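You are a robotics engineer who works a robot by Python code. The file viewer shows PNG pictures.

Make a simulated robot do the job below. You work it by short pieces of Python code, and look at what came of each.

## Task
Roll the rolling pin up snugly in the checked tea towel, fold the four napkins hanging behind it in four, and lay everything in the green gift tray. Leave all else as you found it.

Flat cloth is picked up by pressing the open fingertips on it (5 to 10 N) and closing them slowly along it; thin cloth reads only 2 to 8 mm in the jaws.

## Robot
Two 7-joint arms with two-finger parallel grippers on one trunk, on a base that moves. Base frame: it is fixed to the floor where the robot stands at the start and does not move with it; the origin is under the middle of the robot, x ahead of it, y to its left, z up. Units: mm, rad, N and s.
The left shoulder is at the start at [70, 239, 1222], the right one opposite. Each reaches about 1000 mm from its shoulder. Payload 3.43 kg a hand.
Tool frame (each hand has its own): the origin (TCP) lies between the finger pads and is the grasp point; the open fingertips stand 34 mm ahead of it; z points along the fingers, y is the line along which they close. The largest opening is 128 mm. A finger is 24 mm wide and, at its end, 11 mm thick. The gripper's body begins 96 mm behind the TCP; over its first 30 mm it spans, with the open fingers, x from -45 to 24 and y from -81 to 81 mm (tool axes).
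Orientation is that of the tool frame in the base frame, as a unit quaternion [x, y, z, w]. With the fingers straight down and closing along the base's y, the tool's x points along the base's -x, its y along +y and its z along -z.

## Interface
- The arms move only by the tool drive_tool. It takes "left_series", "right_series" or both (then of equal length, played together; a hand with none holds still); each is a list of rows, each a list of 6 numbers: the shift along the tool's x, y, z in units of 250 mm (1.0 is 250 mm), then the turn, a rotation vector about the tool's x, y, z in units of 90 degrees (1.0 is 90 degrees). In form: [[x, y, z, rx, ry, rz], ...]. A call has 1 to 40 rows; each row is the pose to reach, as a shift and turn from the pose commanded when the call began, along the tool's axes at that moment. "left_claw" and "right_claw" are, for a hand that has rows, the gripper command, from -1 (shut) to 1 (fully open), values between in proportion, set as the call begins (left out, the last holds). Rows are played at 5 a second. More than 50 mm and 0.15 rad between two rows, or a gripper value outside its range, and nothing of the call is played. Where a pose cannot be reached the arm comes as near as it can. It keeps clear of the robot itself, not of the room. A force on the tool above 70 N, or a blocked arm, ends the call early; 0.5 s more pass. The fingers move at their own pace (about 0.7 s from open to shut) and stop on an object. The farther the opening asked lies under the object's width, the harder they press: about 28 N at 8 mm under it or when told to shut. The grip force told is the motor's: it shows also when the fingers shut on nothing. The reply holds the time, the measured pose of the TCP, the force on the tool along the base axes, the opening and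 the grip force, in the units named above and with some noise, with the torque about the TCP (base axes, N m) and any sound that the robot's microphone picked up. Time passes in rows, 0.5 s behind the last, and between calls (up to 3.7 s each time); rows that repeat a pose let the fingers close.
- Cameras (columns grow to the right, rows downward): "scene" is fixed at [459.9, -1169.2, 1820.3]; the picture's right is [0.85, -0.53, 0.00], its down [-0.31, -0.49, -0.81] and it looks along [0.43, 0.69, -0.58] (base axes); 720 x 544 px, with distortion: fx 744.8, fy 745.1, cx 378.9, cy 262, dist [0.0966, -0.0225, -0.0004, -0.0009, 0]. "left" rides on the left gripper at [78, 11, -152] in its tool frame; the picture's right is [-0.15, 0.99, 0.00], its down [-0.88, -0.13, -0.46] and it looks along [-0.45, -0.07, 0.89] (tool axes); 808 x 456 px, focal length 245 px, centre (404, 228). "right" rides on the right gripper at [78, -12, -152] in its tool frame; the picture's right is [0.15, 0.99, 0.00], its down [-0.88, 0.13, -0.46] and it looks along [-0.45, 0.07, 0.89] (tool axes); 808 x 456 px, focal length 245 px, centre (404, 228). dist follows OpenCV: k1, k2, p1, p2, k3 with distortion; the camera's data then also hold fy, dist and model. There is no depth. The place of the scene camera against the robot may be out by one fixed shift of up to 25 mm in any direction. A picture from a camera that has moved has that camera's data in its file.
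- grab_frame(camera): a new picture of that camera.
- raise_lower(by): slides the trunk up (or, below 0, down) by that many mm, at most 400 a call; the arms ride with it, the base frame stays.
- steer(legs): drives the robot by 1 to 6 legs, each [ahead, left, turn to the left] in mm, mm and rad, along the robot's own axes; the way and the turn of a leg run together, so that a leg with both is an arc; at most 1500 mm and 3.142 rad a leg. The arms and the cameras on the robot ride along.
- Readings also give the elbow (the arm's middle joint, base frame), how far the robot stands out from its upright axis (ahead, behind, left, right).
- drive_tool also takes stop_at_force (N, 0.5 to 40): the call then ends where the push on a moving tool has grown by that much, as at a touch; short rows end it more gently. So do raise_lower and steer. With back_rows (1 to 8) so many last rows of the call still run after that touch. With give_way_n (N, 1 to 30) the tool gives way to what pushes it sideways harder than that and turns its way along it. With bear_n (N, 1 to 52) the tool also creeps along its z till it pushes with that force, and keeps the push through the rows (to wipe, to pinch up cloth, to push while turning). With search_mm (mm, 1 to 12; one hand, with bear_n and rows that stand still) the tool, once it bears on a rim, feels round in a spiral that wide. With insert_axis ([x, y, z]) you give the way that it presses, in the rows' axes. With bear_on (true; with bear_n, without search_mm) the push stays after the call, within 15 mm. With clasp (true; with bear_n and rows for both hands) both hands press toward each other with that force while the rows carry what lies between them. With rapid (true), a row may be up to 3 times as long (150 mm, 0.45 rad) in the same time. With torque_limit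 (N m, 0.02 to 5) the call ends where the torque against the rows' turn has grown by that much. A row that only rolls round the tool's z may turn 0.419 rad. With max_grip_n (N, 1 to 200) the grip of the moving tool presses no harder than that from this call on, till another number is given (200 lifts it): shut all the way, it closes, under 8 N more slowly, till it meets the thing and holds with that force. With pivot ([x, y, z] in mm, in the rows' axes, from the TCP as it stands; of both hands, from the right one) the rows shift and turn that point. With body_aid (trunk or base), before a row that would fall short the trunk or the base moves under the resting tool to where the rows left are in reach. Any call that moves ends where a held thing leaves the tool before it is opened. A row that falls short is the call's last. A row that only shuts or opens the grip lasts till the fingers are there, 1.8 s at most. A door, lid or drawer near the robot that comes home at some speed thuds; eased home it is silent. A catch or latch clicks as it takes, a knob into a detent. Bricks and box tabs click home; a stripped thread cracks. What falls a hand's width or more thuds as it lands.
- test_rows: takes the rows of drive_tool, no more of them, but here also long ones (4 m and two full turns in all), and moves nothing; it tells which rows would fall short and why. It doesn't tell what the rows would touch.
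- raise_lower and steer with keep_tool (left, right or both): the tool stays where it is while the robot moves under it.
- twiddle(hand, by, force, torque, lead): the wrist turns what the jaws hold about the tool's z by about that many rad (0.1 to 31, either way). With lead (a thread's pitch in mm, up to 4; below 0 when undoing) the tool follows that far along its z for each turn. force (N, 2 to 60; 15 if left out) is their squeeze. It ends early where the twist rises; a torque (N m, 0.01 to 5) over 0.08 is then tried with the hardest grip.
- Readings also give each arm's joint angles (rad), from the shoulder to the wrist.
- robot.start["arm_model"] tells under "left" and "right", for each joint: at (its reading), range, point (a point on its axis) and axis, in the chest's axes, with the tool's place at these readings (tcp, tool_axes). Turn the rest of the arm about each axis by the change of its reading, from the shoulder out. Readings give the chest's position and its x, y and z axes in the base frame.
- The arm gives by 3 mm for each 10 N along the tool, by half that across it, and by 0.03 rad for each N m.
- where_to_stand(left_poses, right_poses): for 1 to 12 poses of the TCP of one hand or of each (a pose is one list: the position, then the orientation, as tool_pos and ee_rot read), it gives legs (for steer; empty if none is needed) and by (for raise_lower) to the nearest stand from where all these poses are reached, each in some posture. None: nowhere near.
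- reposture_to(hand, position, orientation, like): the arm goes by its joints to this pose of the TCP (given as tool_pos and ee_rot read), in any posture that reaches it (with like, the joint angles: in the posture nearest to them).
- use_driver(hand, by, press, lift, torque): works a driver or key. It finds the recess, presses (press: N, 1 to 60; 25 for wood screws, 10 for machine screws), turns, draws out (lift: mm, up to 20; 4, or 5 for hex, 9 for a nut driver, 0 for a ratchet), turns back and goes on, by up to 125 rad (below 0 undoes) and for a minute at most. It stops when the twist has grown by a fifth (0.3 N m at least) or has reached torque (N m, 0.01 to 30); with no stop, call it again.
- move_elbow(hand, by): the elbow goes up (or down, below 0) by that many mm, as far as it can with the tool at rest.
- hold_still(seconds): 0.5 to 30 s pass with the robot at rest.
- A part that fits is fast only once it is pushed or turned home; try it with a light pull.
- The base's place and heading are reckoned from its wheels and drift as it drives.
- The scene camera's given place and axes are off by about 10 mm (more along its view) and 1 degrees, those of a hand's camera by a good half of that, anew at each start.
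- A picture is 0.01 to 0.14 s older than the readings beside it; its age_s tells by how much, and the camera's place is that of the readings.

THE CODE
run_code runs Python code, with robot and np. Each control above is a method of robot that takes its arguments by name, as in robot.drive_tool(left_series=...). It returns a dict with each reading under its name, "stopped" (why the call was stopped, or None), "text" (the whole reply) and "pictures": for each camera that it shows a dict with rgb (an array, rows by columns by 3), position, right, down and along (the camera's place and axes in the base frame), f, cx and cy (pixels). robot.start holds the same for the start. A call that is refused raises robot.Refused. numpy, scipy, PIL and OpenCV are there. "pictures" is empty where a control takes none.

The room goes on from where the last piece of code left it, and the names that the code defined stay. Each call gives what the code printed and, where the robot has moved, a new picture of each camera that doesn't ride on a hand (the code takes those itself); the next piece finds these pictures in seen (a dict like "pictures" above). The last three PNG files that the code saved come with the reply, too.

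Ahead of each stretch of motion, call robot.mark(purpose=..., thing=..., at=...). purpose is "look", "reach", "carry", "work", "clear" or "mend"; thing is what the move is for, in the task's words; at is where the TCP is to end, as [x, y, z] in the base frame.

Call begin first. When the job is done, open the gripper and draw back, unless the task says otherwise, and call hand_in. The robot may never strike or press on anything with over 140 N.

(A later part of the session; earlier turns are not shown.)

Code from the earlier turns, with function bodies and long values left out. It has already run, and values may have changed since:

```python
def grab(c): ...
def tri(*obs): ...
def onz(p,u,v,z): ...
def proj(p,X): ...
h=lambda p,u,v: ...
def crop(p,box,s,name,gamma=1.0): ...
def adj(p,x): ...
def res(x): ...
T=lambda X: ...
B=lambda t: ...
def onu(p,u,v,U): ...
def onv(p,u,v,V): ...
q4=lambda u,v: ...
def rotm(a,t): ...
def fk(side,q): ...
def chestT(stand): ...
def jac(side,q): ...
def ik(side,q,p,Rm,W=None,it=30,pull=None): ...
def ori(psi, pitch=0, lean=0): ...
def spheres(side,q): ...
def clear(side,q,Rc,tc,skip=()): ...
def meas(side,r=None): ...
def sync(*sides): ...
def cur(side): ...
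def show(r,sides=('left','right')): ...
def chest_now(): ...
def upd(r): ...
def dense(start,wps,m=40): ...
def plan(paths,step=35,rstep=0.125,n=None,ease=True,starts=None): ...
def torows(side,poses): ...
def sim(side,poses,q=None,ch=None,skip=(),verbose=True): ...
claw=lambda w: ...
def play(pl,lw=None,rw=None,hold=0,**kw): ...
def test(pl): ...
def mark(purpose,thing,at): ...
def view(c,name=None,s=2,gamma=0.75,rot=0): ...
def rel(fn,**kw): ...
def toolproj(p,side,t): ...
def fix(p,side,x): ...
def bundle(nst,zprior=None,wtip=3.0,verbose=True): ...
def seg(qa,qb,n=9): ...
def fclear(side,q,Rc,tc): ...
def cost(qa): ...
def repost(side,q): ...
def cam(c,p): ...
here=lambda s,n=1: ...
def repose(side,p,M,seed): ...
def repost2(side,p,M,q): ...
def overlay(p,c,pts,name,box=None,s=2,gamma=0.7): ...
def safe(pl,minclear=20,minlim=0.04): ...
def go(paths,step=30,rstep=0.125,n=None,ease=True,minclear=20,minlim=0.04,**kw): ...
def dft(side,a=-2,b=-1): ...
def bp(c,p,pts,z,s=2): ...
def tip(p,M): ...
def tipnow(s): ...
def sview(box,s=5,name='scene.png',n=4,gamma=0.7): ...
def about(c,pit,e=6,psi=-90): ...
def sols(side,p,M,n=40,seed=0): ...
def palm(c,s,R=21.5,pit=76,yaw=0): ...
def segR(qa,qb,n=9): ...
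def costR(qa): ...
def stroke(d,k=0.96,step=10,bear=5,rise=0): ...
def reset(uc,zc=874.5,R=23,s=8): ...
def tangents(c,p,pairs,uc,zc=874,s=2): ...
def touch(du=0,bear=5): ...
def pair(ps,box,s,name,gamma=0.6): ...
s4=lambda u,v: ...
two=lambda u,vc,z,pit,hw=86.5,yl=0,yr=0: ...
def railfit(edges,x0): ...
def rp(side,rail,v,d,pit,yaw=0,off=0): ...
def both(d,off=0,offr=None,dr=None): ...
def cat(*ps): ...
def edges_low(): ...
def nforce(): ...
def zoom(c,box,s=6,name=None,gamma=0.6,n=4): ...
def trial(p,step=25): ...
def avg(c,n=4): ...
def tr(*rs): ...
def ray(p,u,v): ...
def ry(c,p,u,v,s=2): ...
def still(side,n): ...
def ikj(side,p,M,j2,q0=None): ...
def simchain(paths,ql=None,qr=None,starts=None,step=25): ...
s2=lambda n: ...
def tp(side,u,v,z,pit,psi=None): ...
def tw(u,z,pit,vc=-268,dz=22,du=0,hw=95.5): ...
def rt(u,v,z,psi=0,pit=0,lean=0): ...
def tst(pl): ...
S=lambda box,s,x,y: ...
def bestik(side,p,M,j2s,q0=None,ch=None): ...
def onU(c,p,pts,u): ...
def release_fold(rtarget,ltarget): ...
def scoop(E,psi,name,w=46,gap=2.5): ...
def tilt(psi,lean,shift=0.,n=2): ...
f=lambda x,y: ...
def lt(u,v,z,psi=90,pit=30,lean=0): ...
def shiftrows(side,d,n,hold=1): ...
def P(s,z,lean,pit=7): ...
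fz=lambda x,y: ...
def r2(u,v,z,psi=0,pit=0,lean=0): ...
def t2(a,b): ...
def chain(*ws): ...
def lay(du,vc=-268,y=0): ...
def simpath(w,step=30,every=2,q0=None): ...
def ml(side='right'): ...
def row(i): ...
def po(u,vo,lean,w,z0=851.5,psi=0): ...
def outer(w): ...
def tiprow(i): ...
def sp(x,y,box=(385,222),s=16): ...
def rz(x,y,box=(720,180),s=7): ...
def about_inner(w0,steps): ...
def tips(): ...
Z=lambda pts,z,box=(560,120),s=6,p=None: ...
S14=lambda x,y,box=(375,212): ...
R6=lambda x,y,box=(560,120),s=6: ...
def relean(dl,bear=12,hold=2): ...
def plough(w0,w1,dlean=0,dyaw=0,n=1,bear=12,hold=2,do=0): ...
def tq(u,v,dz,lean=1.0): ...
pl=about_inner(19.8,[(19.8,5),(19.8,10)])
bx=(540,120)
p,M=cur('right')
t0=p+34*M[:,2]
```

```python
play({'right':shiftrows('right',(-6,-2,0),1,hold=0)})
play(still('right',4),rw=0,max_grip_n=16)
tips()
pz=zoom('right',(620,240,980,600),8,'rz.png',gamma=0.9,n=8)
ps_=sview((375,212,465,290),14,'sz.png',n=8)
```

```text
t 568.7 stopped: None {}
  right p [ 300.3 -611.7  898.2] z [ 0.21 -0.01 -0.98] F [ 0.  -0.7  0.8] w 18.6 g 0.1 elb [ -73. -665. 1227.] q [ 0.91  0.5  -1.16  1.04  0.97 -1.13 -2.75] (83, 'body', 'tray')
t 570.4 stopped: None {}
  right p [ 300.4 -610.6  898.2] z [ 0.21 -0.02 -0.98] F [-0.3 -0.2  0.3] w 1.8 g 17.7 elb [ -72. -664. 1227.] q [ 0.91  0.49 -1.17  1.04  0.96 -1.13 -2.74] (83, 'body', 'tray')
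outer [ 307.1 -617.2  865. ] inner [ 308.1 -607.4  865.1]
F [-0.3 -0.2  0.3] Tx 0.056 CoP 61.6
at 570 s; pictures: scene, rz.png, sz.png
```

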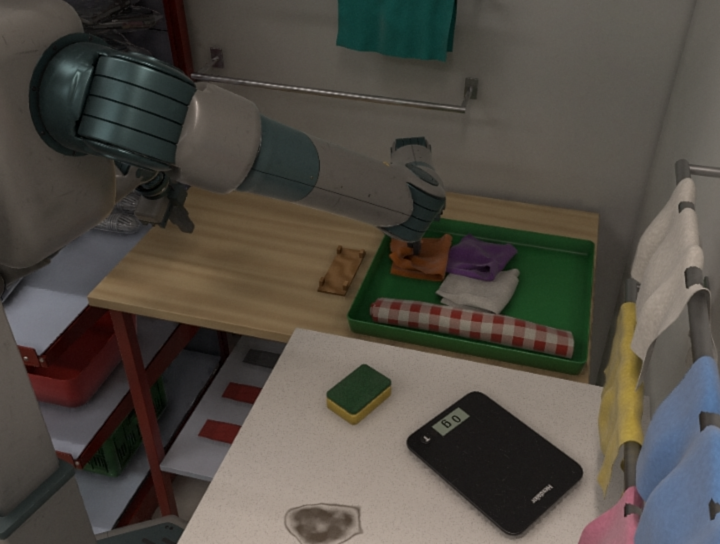

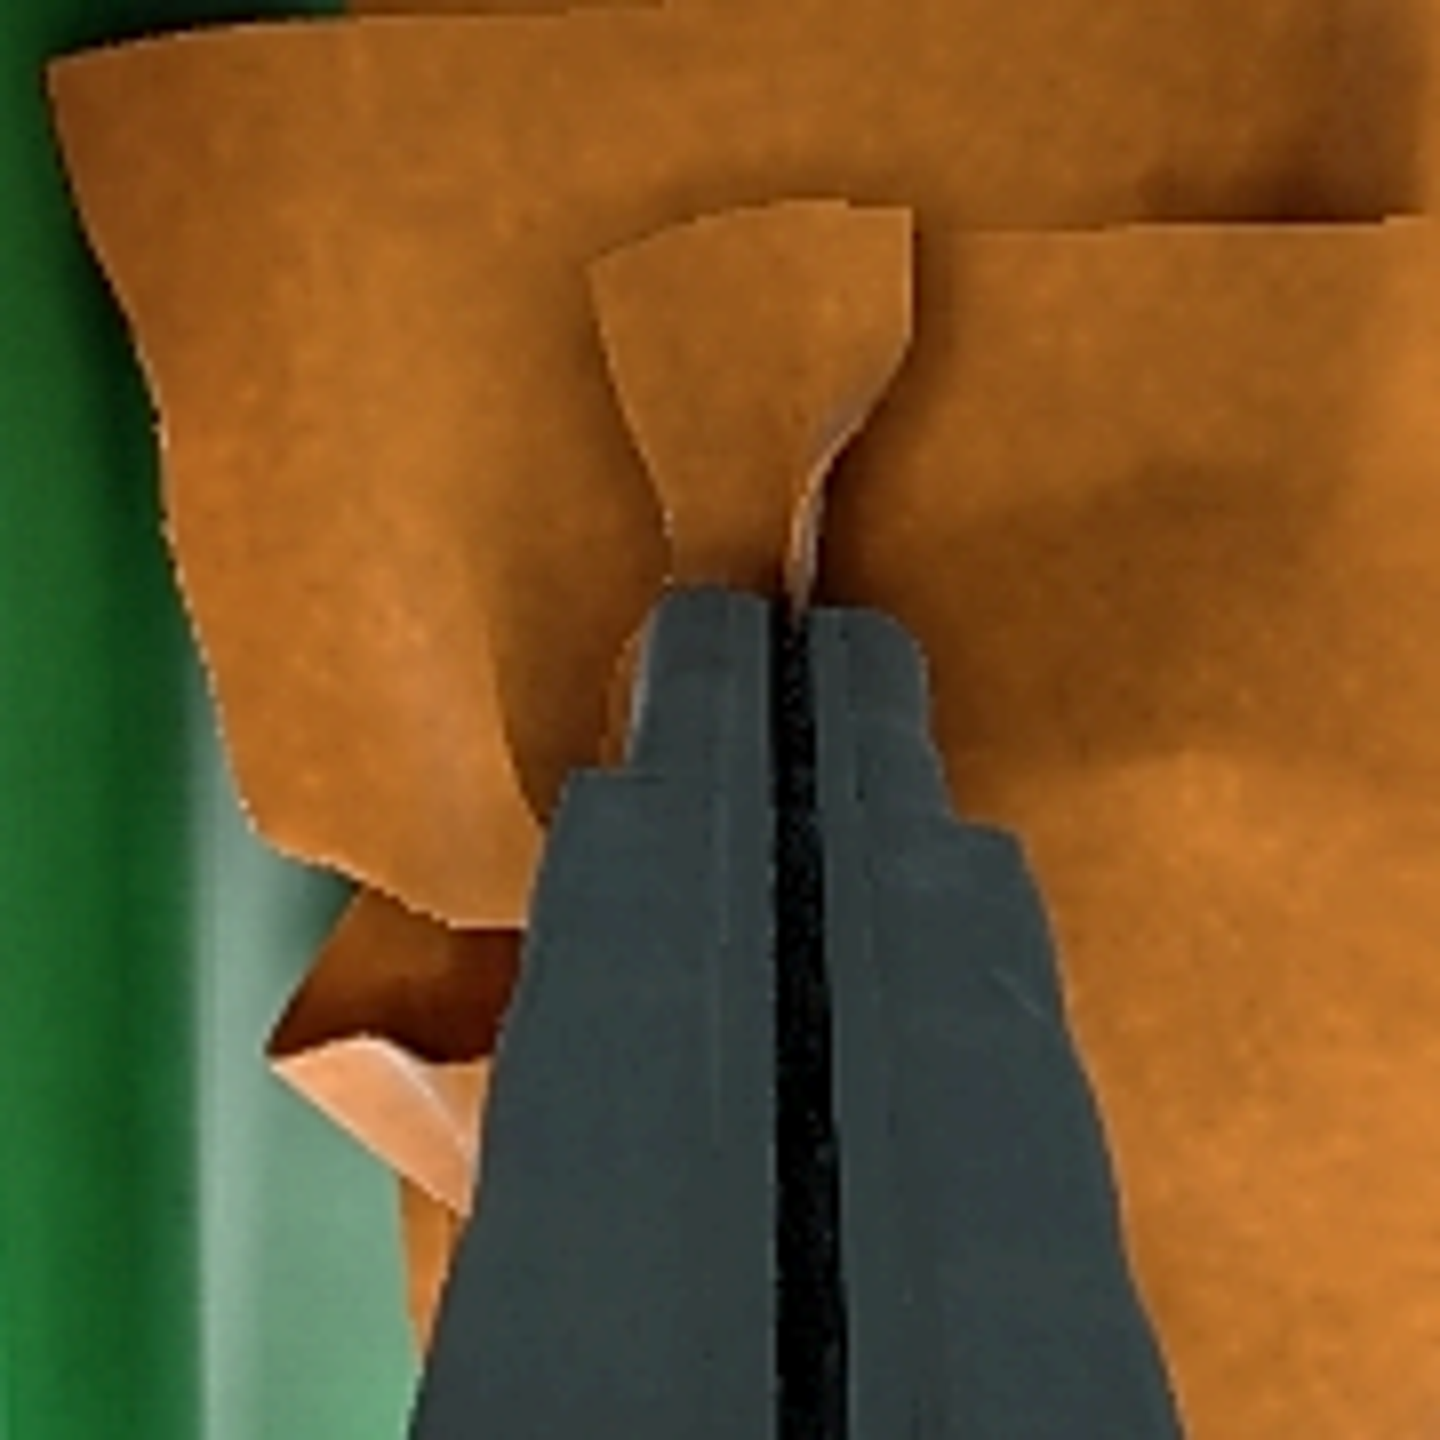

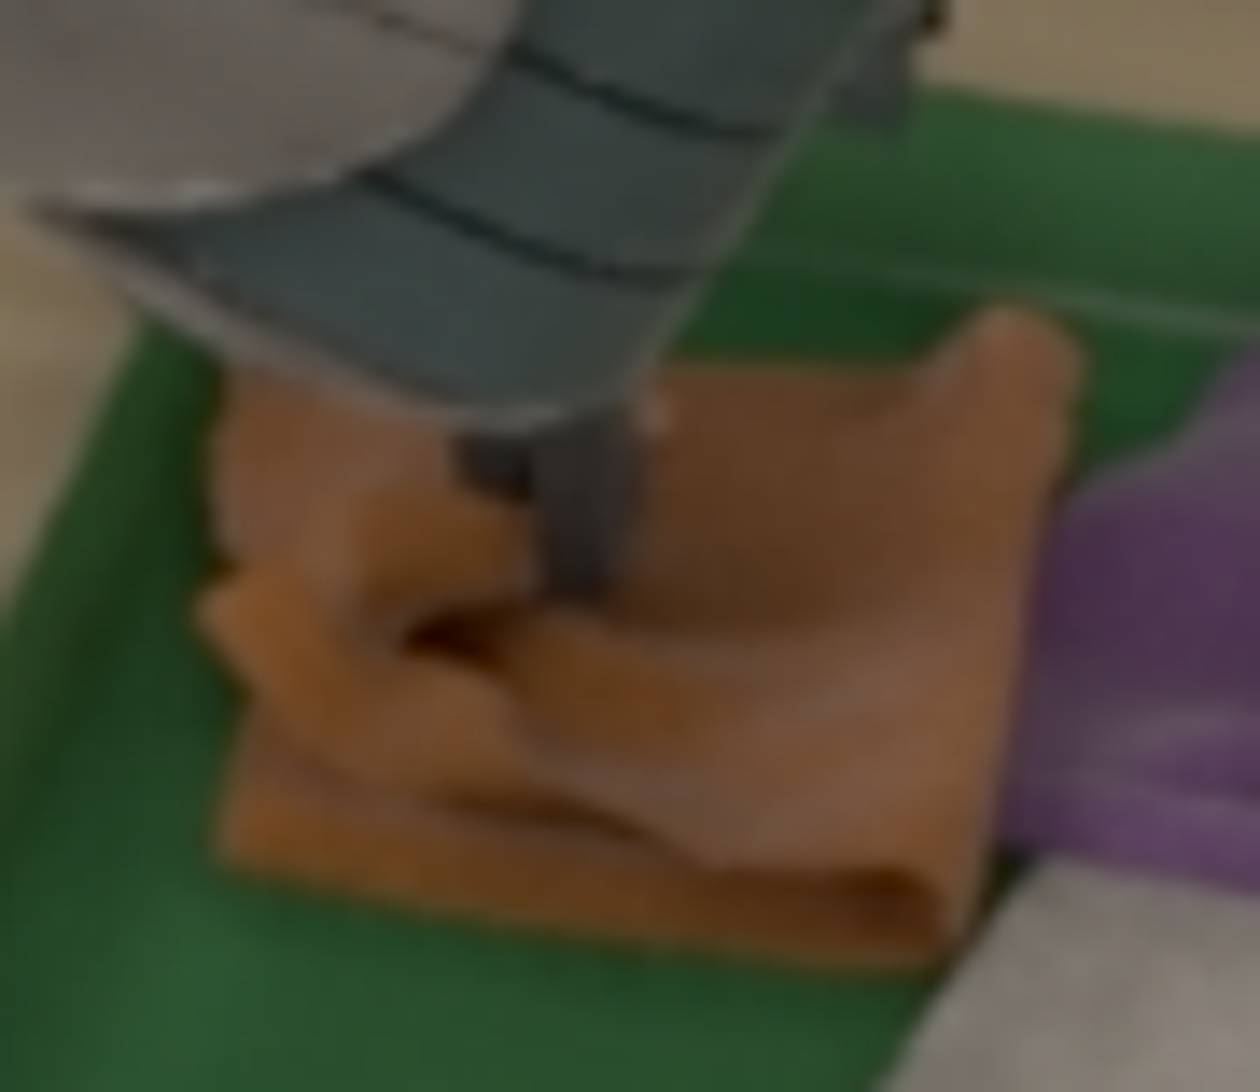

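```python
mark('mend','orange napkin',r2(304,-578,886,-6,12,-10)[0])
go({'right':[r2(307,-606,880,-6,12,-3),r2(306,-592,890,-6,12,-7),r2(304,-577,884,-6,12,-10)]},step=8,rstep=0.08,minlim=0,rw=0,max_grip_n=16)
sync('right');tips()
pz=zoom('right',(620,200,1020,600),7,'rz.png',gamma=0.9,n=8)
ps_=sview((375,212,465,290),14,'sz.png',n=8)
```

```text
sim right 8 q [ 0.94  0.43 -1.26  1.14  0.77 -1.29 -2.5 ] elb [ -52. -641. 1230.] err 0.0 lim 0.26 (83, 'body', 'tray')
t 573.2 stopped: None {}
  right p [ 297.6 -570.4  916.5] z [ 0.19 -0.19 -0.96] F [ 0.5 -1.   0.5] w 1.8 g 16.5 elb [ -54. -645. 1229.] q [ 0.94  0.44 -1.25  1.17  0.76 -1.3  -2.48] (100, 'body', 'tray')
outer [ 303.2 -581.8  884.6] inner [ 304.6 -572.3  882.9]
F [ 0.5 -1.   0.5] Tx 0.207 CoP 241.9
at 573 s; pictures: scene, rz.png, sz.png
```

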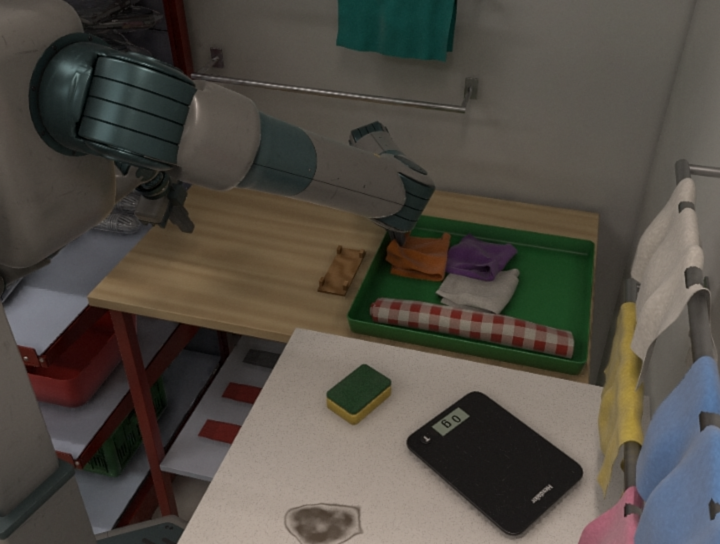

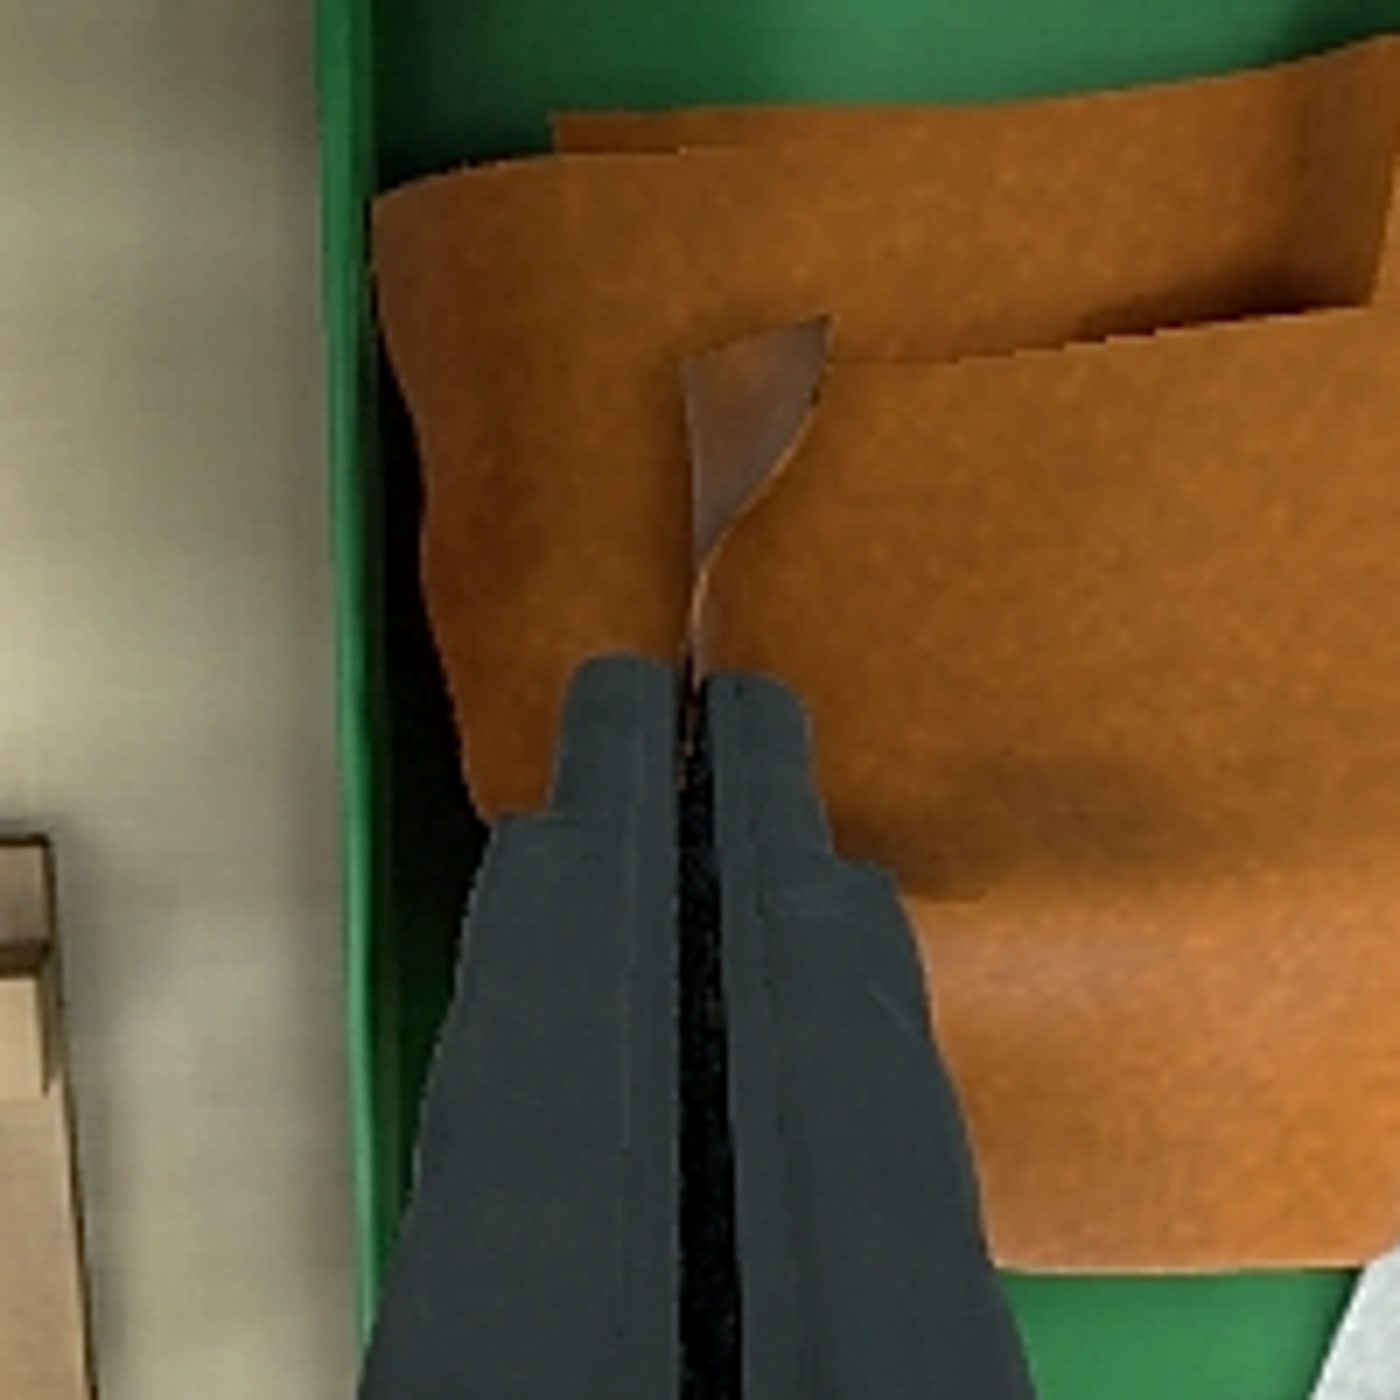

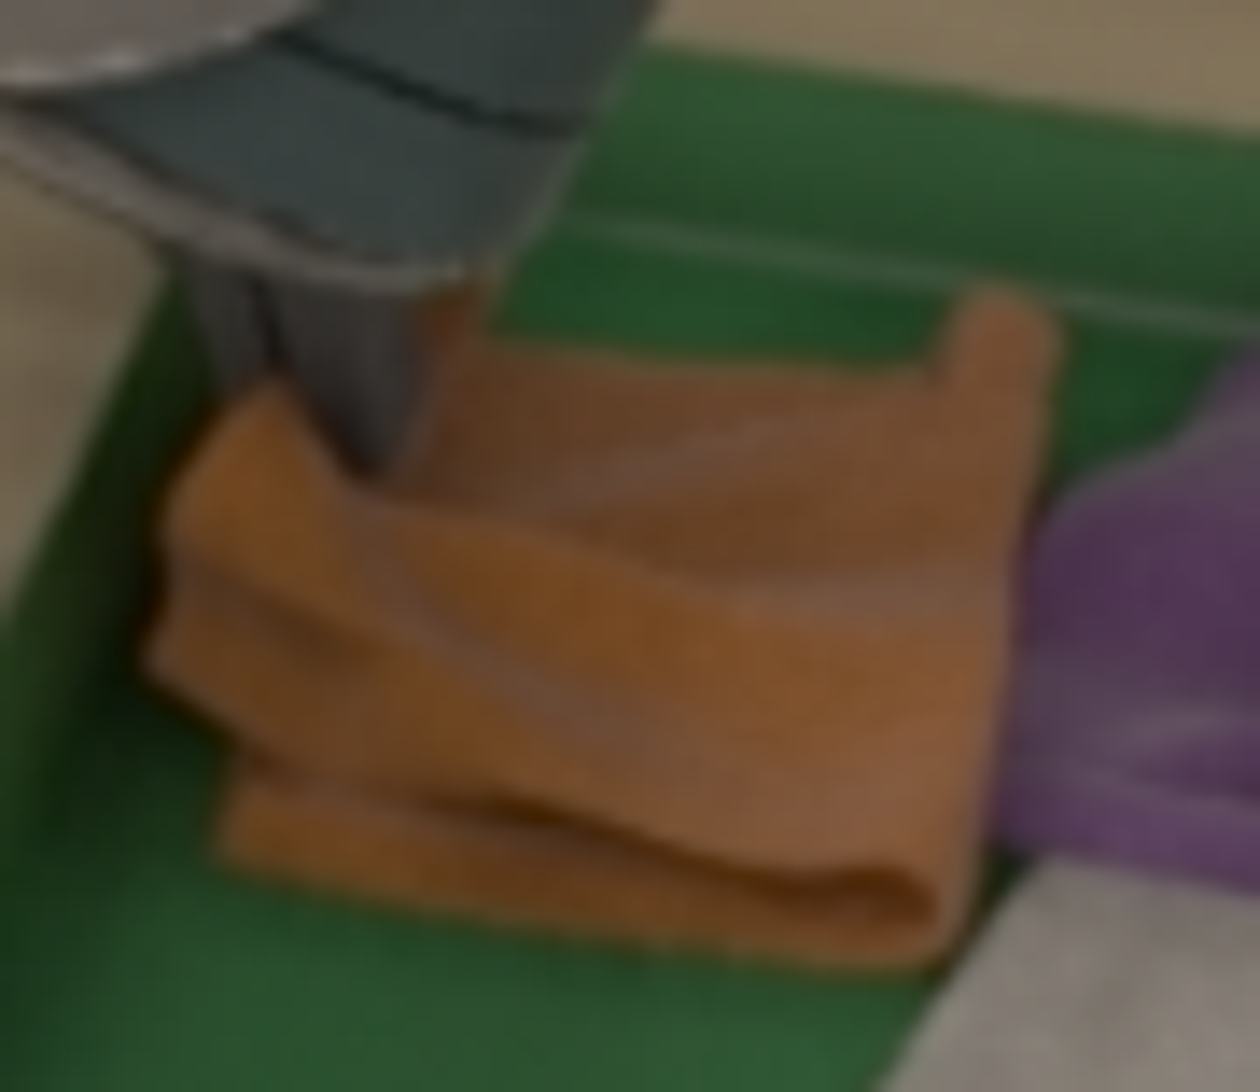

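```python
go({'right':[r2(304,-573,878,14,10,-24)]},step=8,rstep=0.08,minlim=0,rw=0,max_grip_n=16)
sync('right');tips()
pz=zoom('right',(600,180,1040,600),6,'rz.png',gamma=0.9,n=8)
ps_=sview((375,212,465,290),14,'sz.png',n=8)
```

```text
sim right 6 q [ 0.96  0.4  -1.41  1.2   0.61 -1.31 -2.63] elb [ -45. -631. 1229.] err 0.0 lim 0.38 (83, 'body', 'tray')
t 574.7 stopped: None {}
  right p [ 295.4 -560.4  908. ] z [ 0.25 -0.36 -0.9 ] F [ 0.3 -1.4  0.4] w 1.8 g 16.5 elb [ -46. -635. 1229.] q [ 0.96  0.41 -1.41  1.23  0.6  -1.32 -2.61] (86, 'body', 'tray')
outer [ 304.8 -577.   879.4] inner [ 303.3 -568.1  875.5]
F [ 0.3 -1.4  0.4] Tx 0.247 CoP 297.5
at 575 s; pictures: scene, rz.png, sz.png
```

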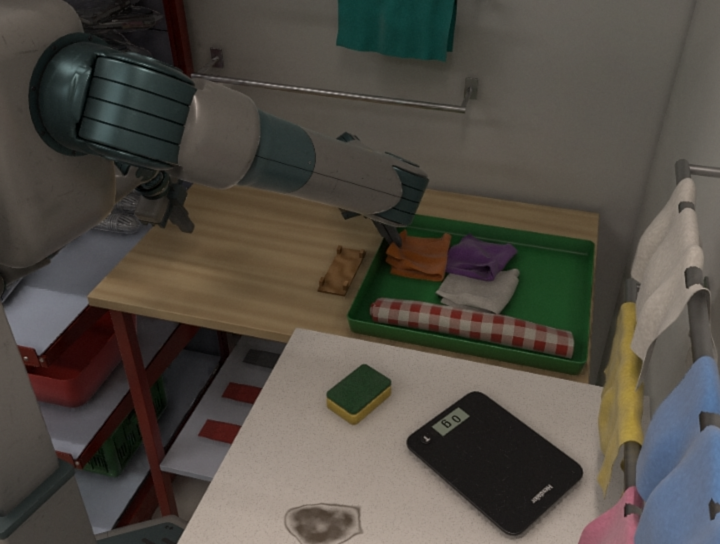

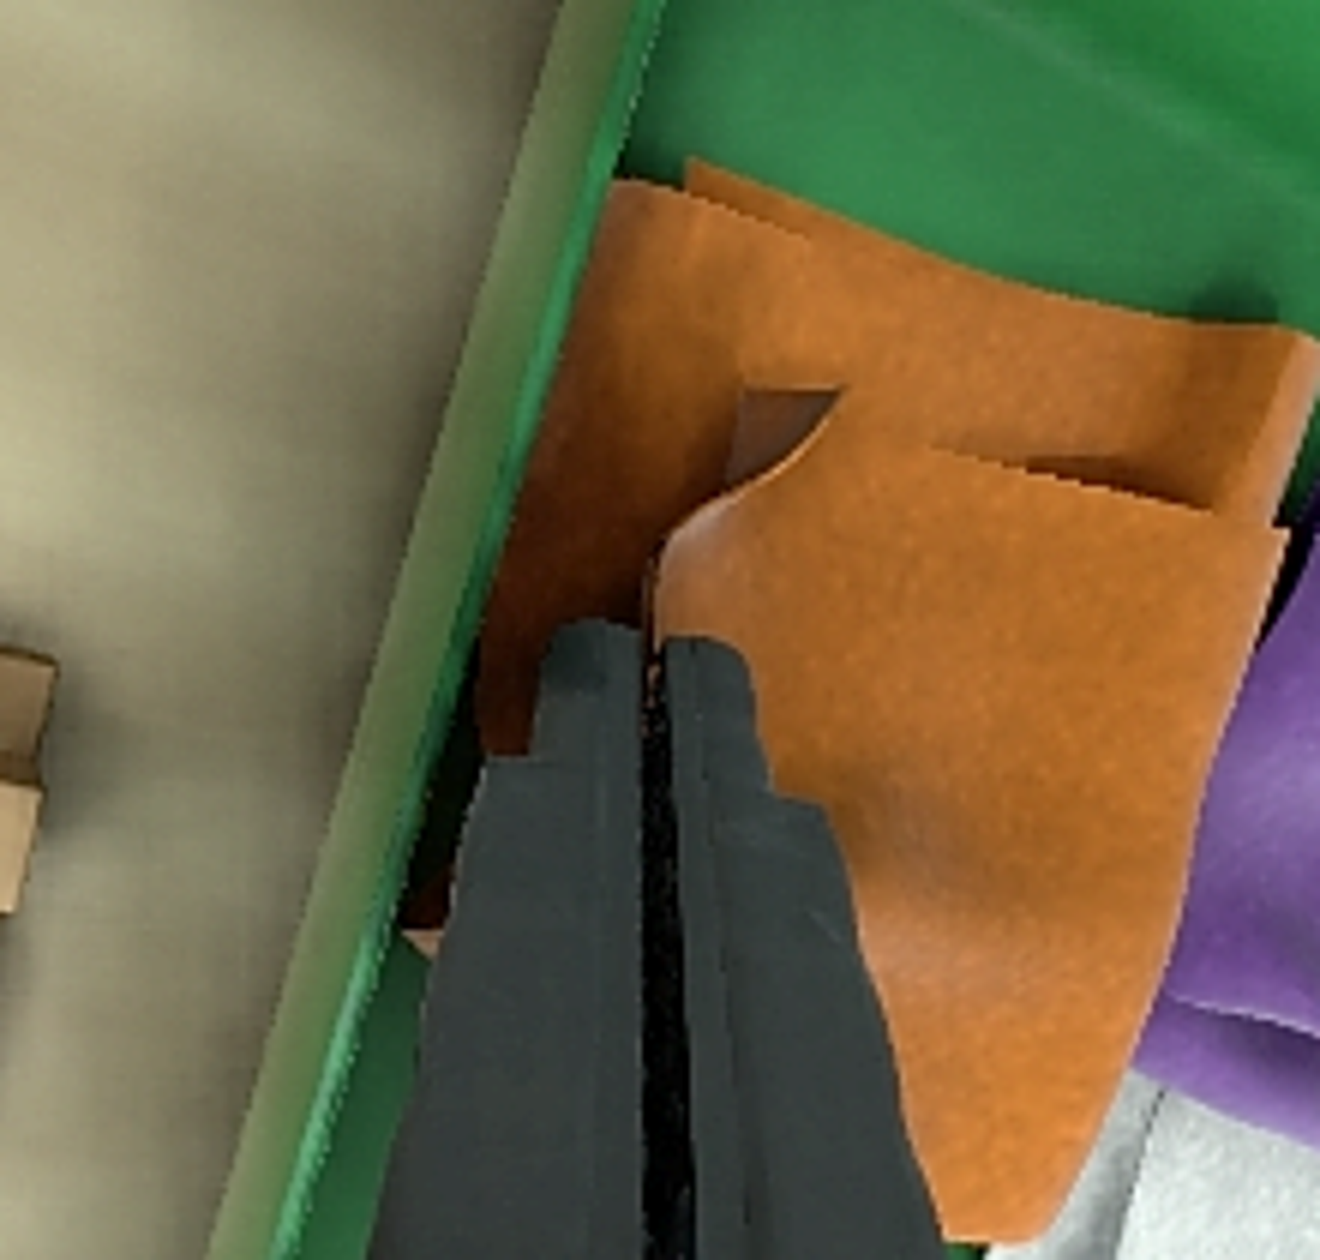

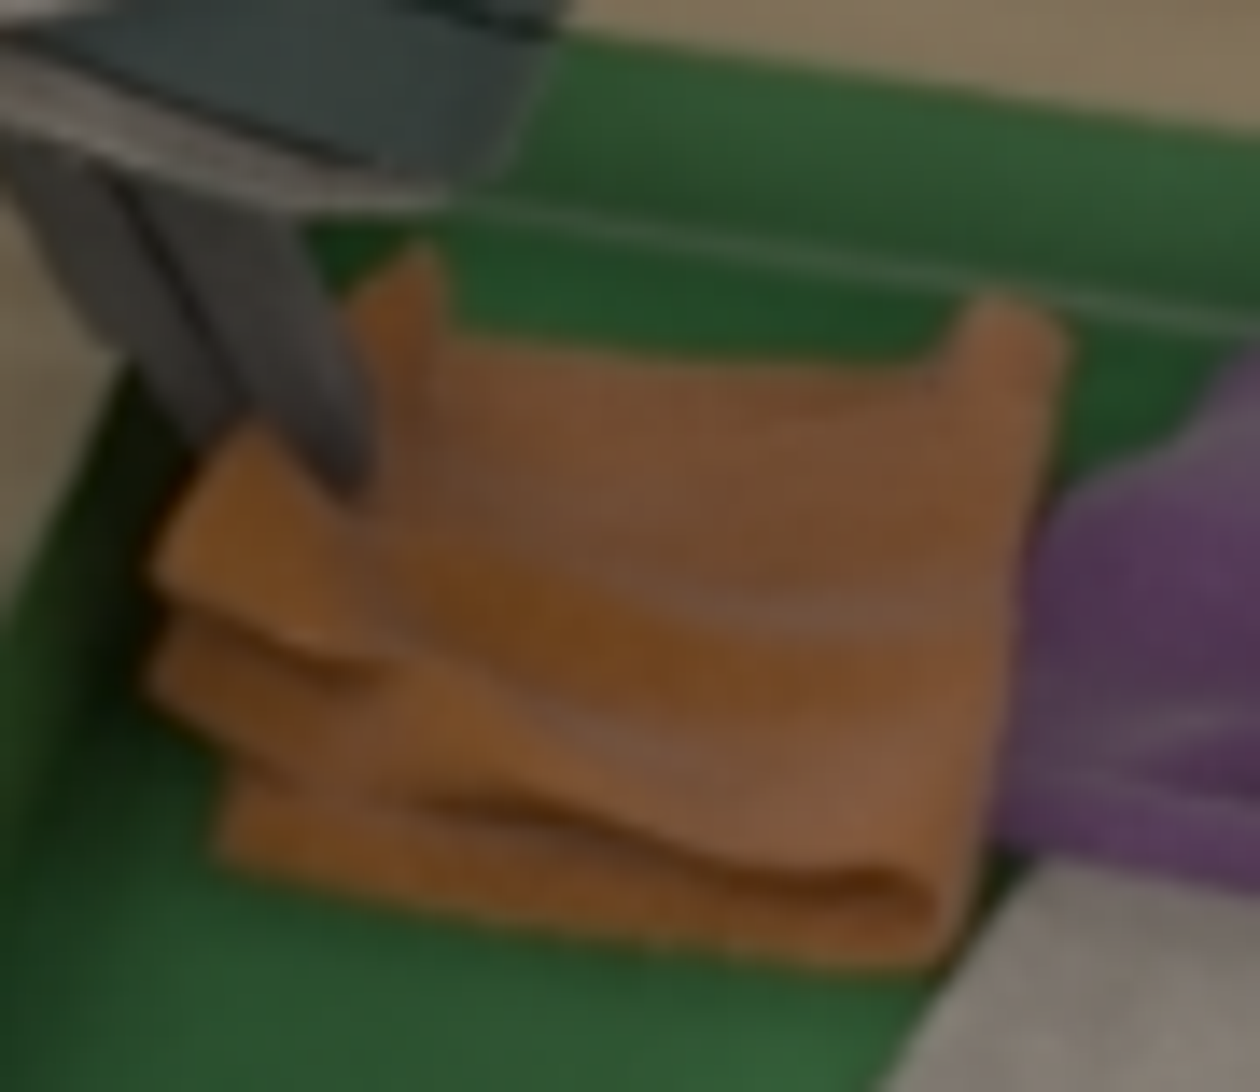

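```python
import inspect
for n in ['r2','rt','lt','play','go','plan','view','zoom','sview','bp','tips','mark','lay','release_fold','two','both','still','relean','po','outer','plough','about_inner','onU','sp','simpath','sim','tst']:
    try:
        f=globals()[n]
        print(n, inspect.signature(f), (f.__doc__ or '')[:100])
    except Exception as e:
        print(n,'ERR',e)
print(tips())
```

```text
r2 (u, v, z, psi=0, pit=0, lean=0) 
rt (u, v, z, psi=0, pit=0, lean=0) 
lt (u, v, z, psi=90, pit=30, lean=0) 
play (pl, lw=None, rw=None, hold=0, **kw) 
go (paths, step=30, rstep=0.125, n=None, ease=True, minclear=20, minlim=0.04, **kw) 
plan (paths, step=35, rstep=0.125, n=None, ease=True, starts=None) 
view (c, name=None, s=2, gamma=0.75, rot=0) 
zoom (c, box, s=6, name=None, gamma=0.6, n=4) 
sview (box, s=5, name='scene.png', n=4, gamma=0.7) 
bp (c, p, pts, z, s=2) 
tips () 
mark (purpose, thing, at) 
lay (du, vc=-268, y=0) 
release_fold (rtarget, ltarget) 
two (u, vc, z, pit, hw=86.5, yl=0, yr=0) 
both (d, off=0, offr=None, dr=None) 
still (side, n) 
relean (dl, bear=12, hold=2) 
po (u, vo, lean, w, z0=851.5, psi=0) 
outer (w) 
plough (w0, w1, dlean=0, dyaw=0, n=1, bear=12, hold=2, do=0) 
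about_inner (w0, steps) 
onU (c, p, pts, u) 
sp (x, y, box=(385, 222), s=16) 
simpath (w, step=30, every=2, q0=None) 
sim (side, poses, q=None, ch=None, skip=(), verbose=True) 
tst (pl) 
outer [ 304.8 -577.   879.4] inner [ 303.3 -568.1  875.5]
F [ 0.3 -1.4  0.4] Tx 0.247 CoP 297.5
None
at 575 s; pictures: none, as the robot has not moved
```

```python
p=view('right','r.png')
ps=sview((380,200,640,400),s=5,name='scene.png')
print(cur('right'))
```

```text
(array([ 295.43424762, -560.39886168,  908.        ]), array([[ 0.9560069 ,  0.14842802,  0.25302162],
       [ 0.23483593, -0.90414049, -0.35690622],
       [ 0.17579221,  0.40062338, -0.89922078]]))
at 575 s; pictures: r.png, scene.png
```

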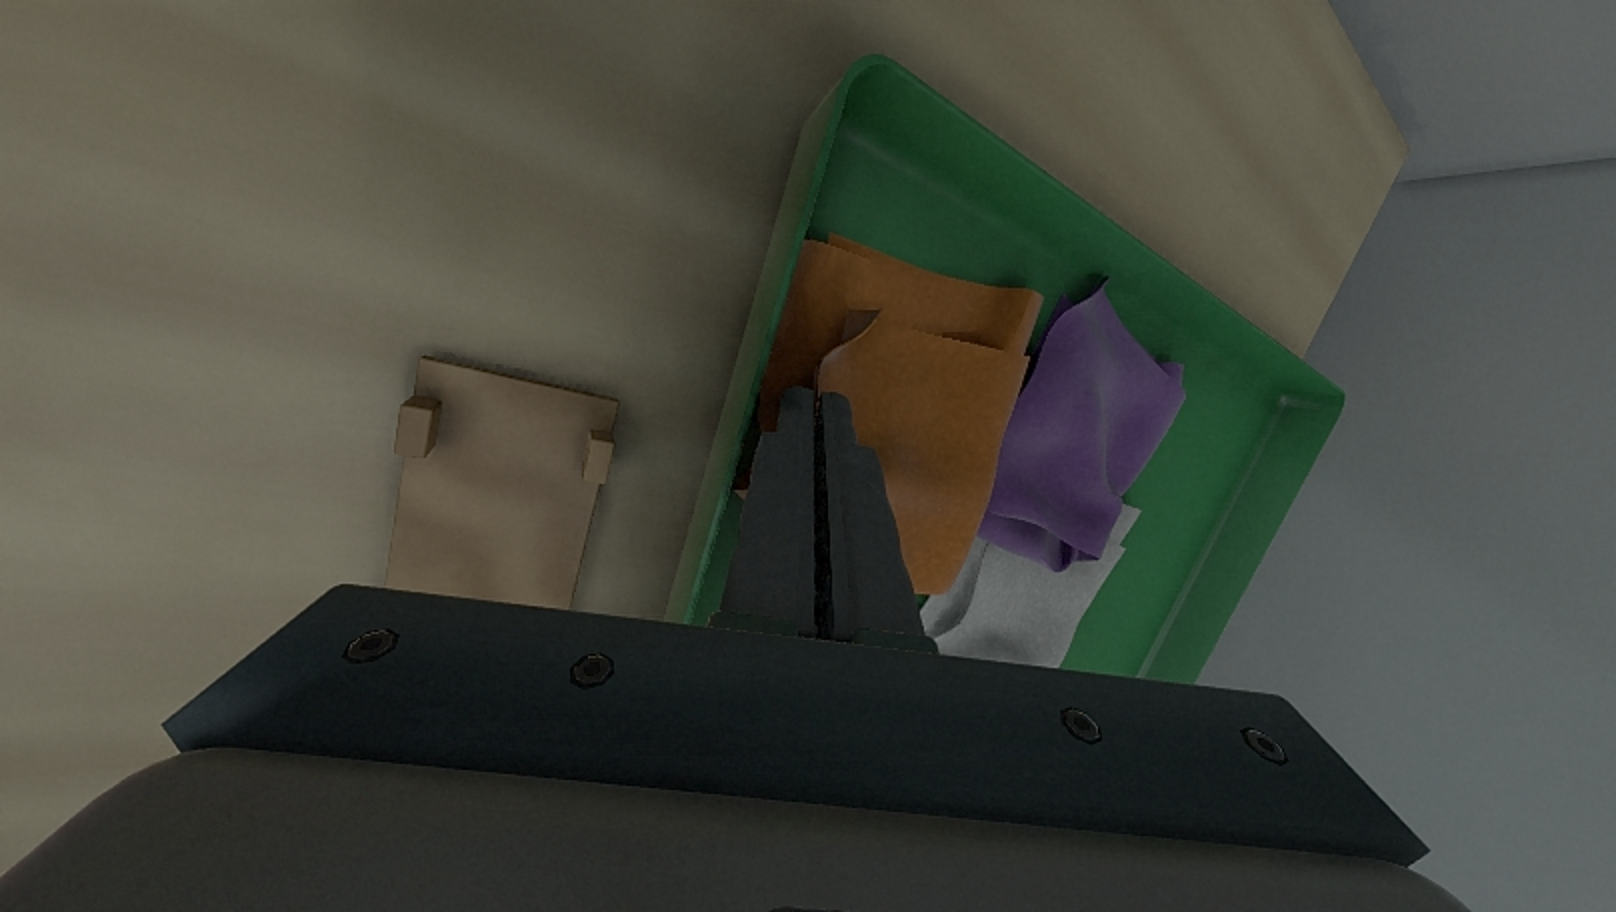

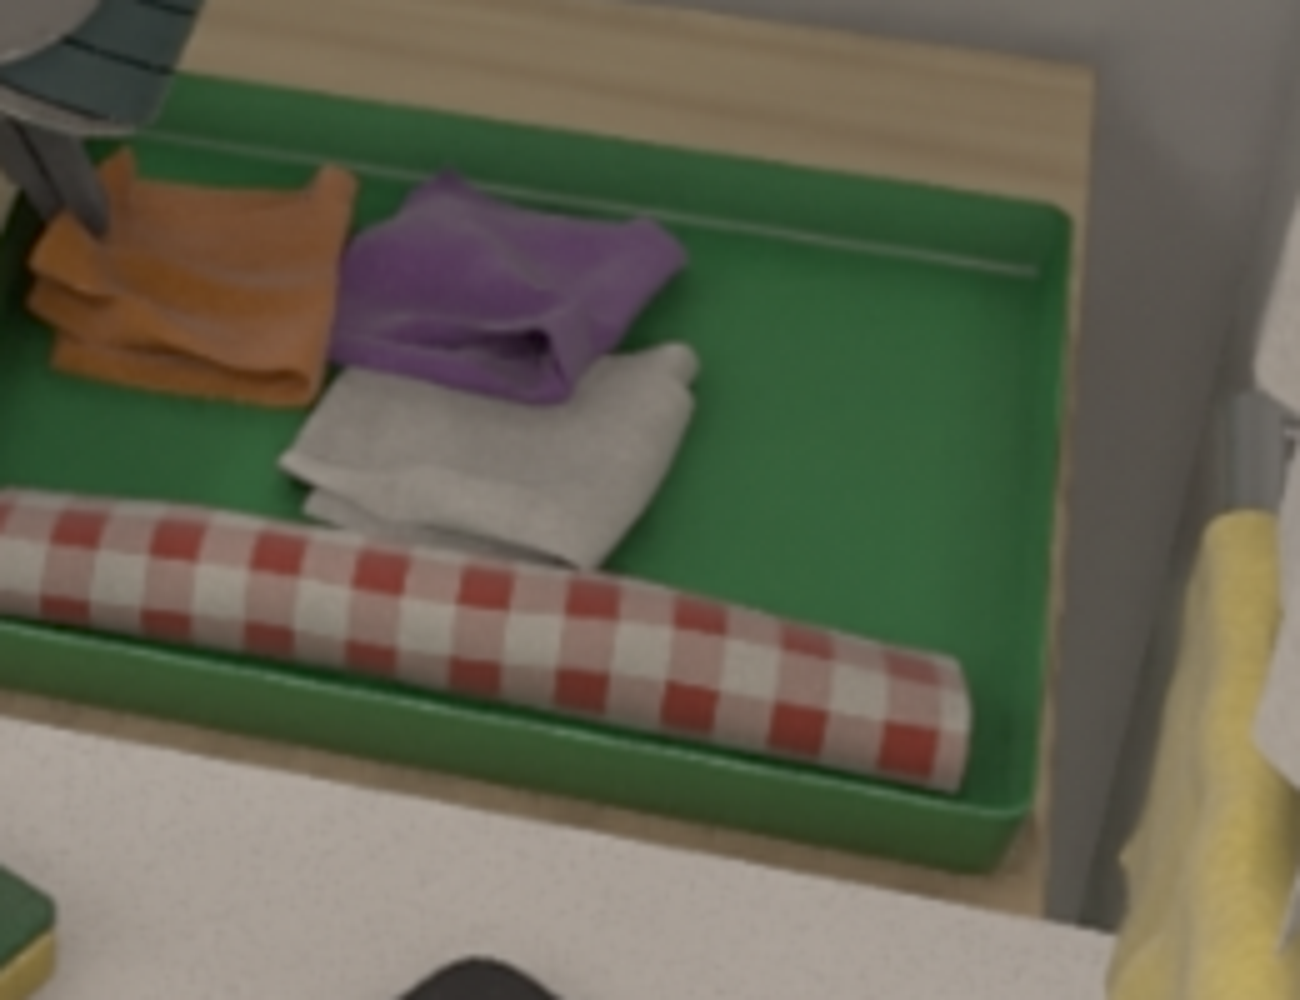

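```python
p=zoom('right',(700,200,1100,620),s=6,name='rz.png',gamma=0.55)
ps=sview((360,205,470,300),s=12,name='scene.png')
```

```text
at 575 s; pictures: rz.png, scene.png
```

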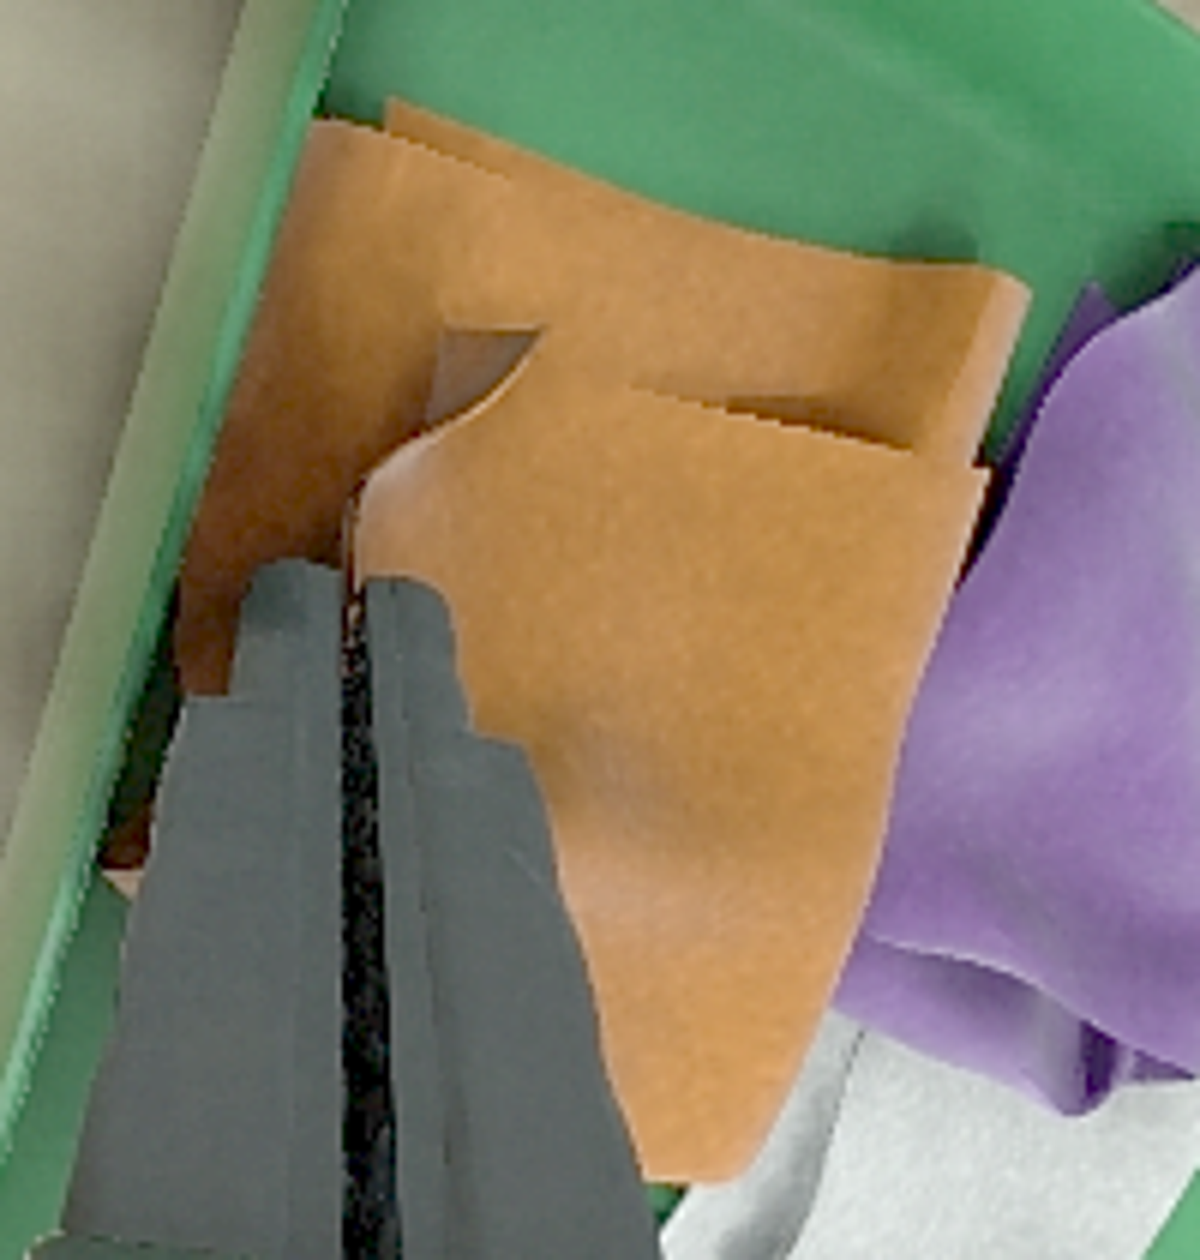

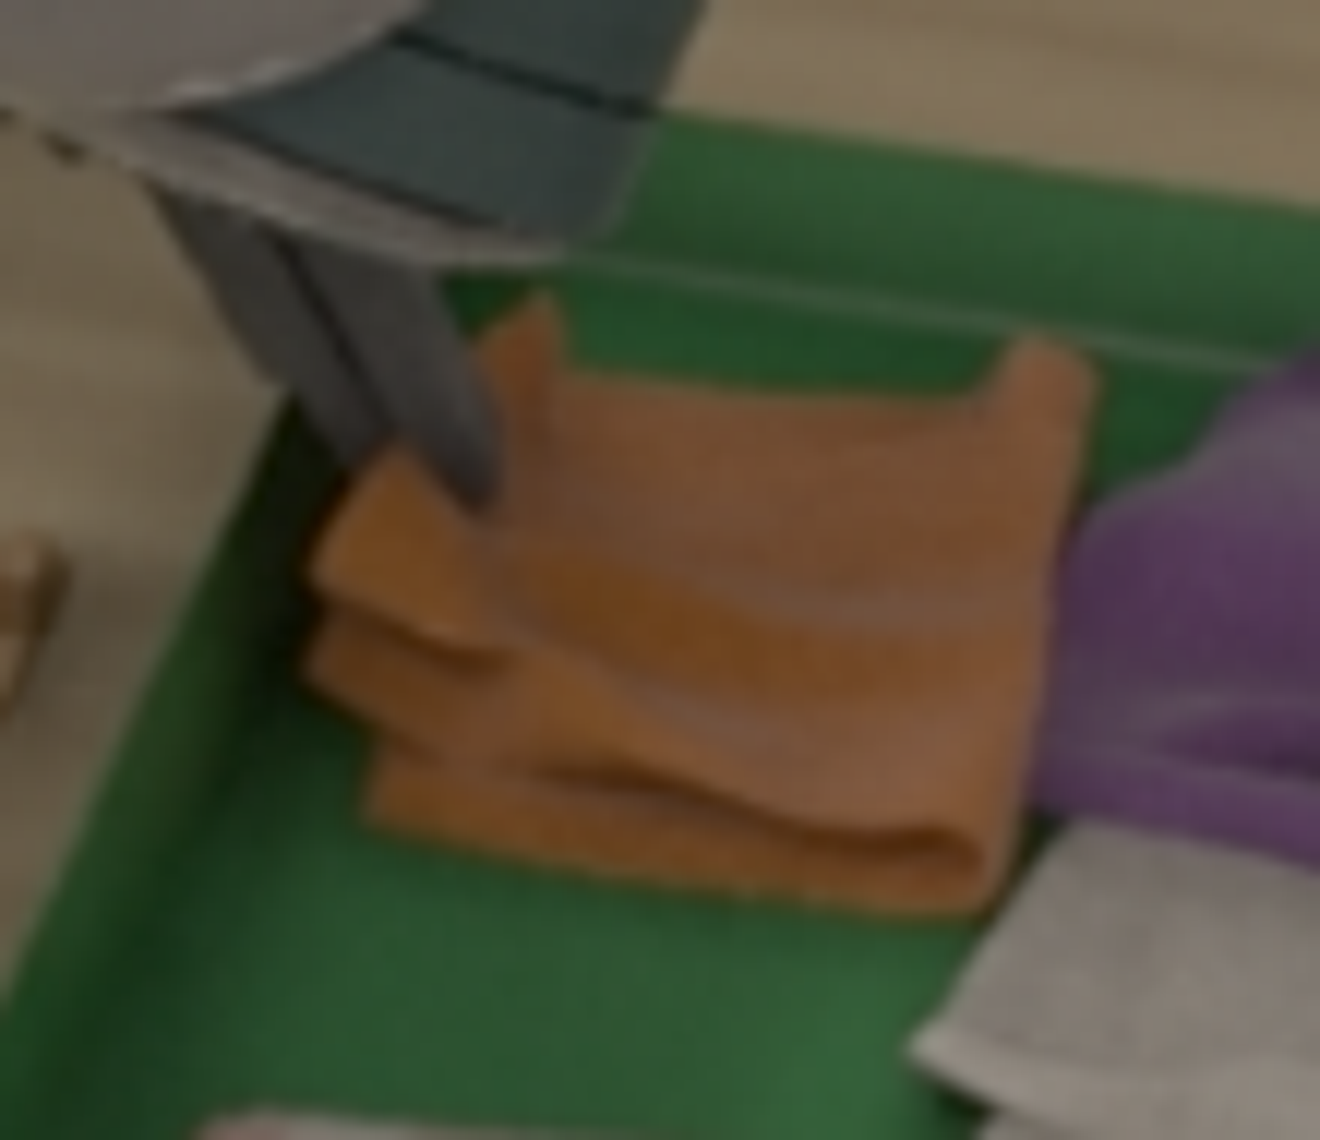

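```python
p=view('right','r.png')
# standing corner: base and top in 2x px
for z in (860,865): print('base',z,bp('right',p,[(700+445/3,200+328/3),(700+425/3,200+425/3)],z))
for z in (880,885,890): print('top',z,bp('right',p,[(700+548/3,200+323/3)],z))
print(bp('right',p,[(700+390/3,200+98/3),(700+315/3,200+120/3),(700+1030/3,200+290/3),(700+990/3,200+468/3),(700+740/3,200+1180/3)],862))
```

```text
base 860 [[ 349.3 -583.1  860. ]
 [ 336.2 -584.7  860. ]]
base 865 [[ 348.8 -580.3  865. ]
 [ 336.  -581.9  865. ]]
top 880 [[ 352.1 -586.1  880. ]]
top 885 [[ 351.3 -582.9  885. ]]
top 890 [[ 350.6 -579.8  890. ]]
[[ 373.  -564.3  862. ]
 [ 366.8 -555.4  862. ]
 [ 388.1 -684.6  862. ]
 [ 359.8 -691.2  862. ]
 [ 222.1 -699.3  862. ]]
at 575 s; pictures: r.png
```

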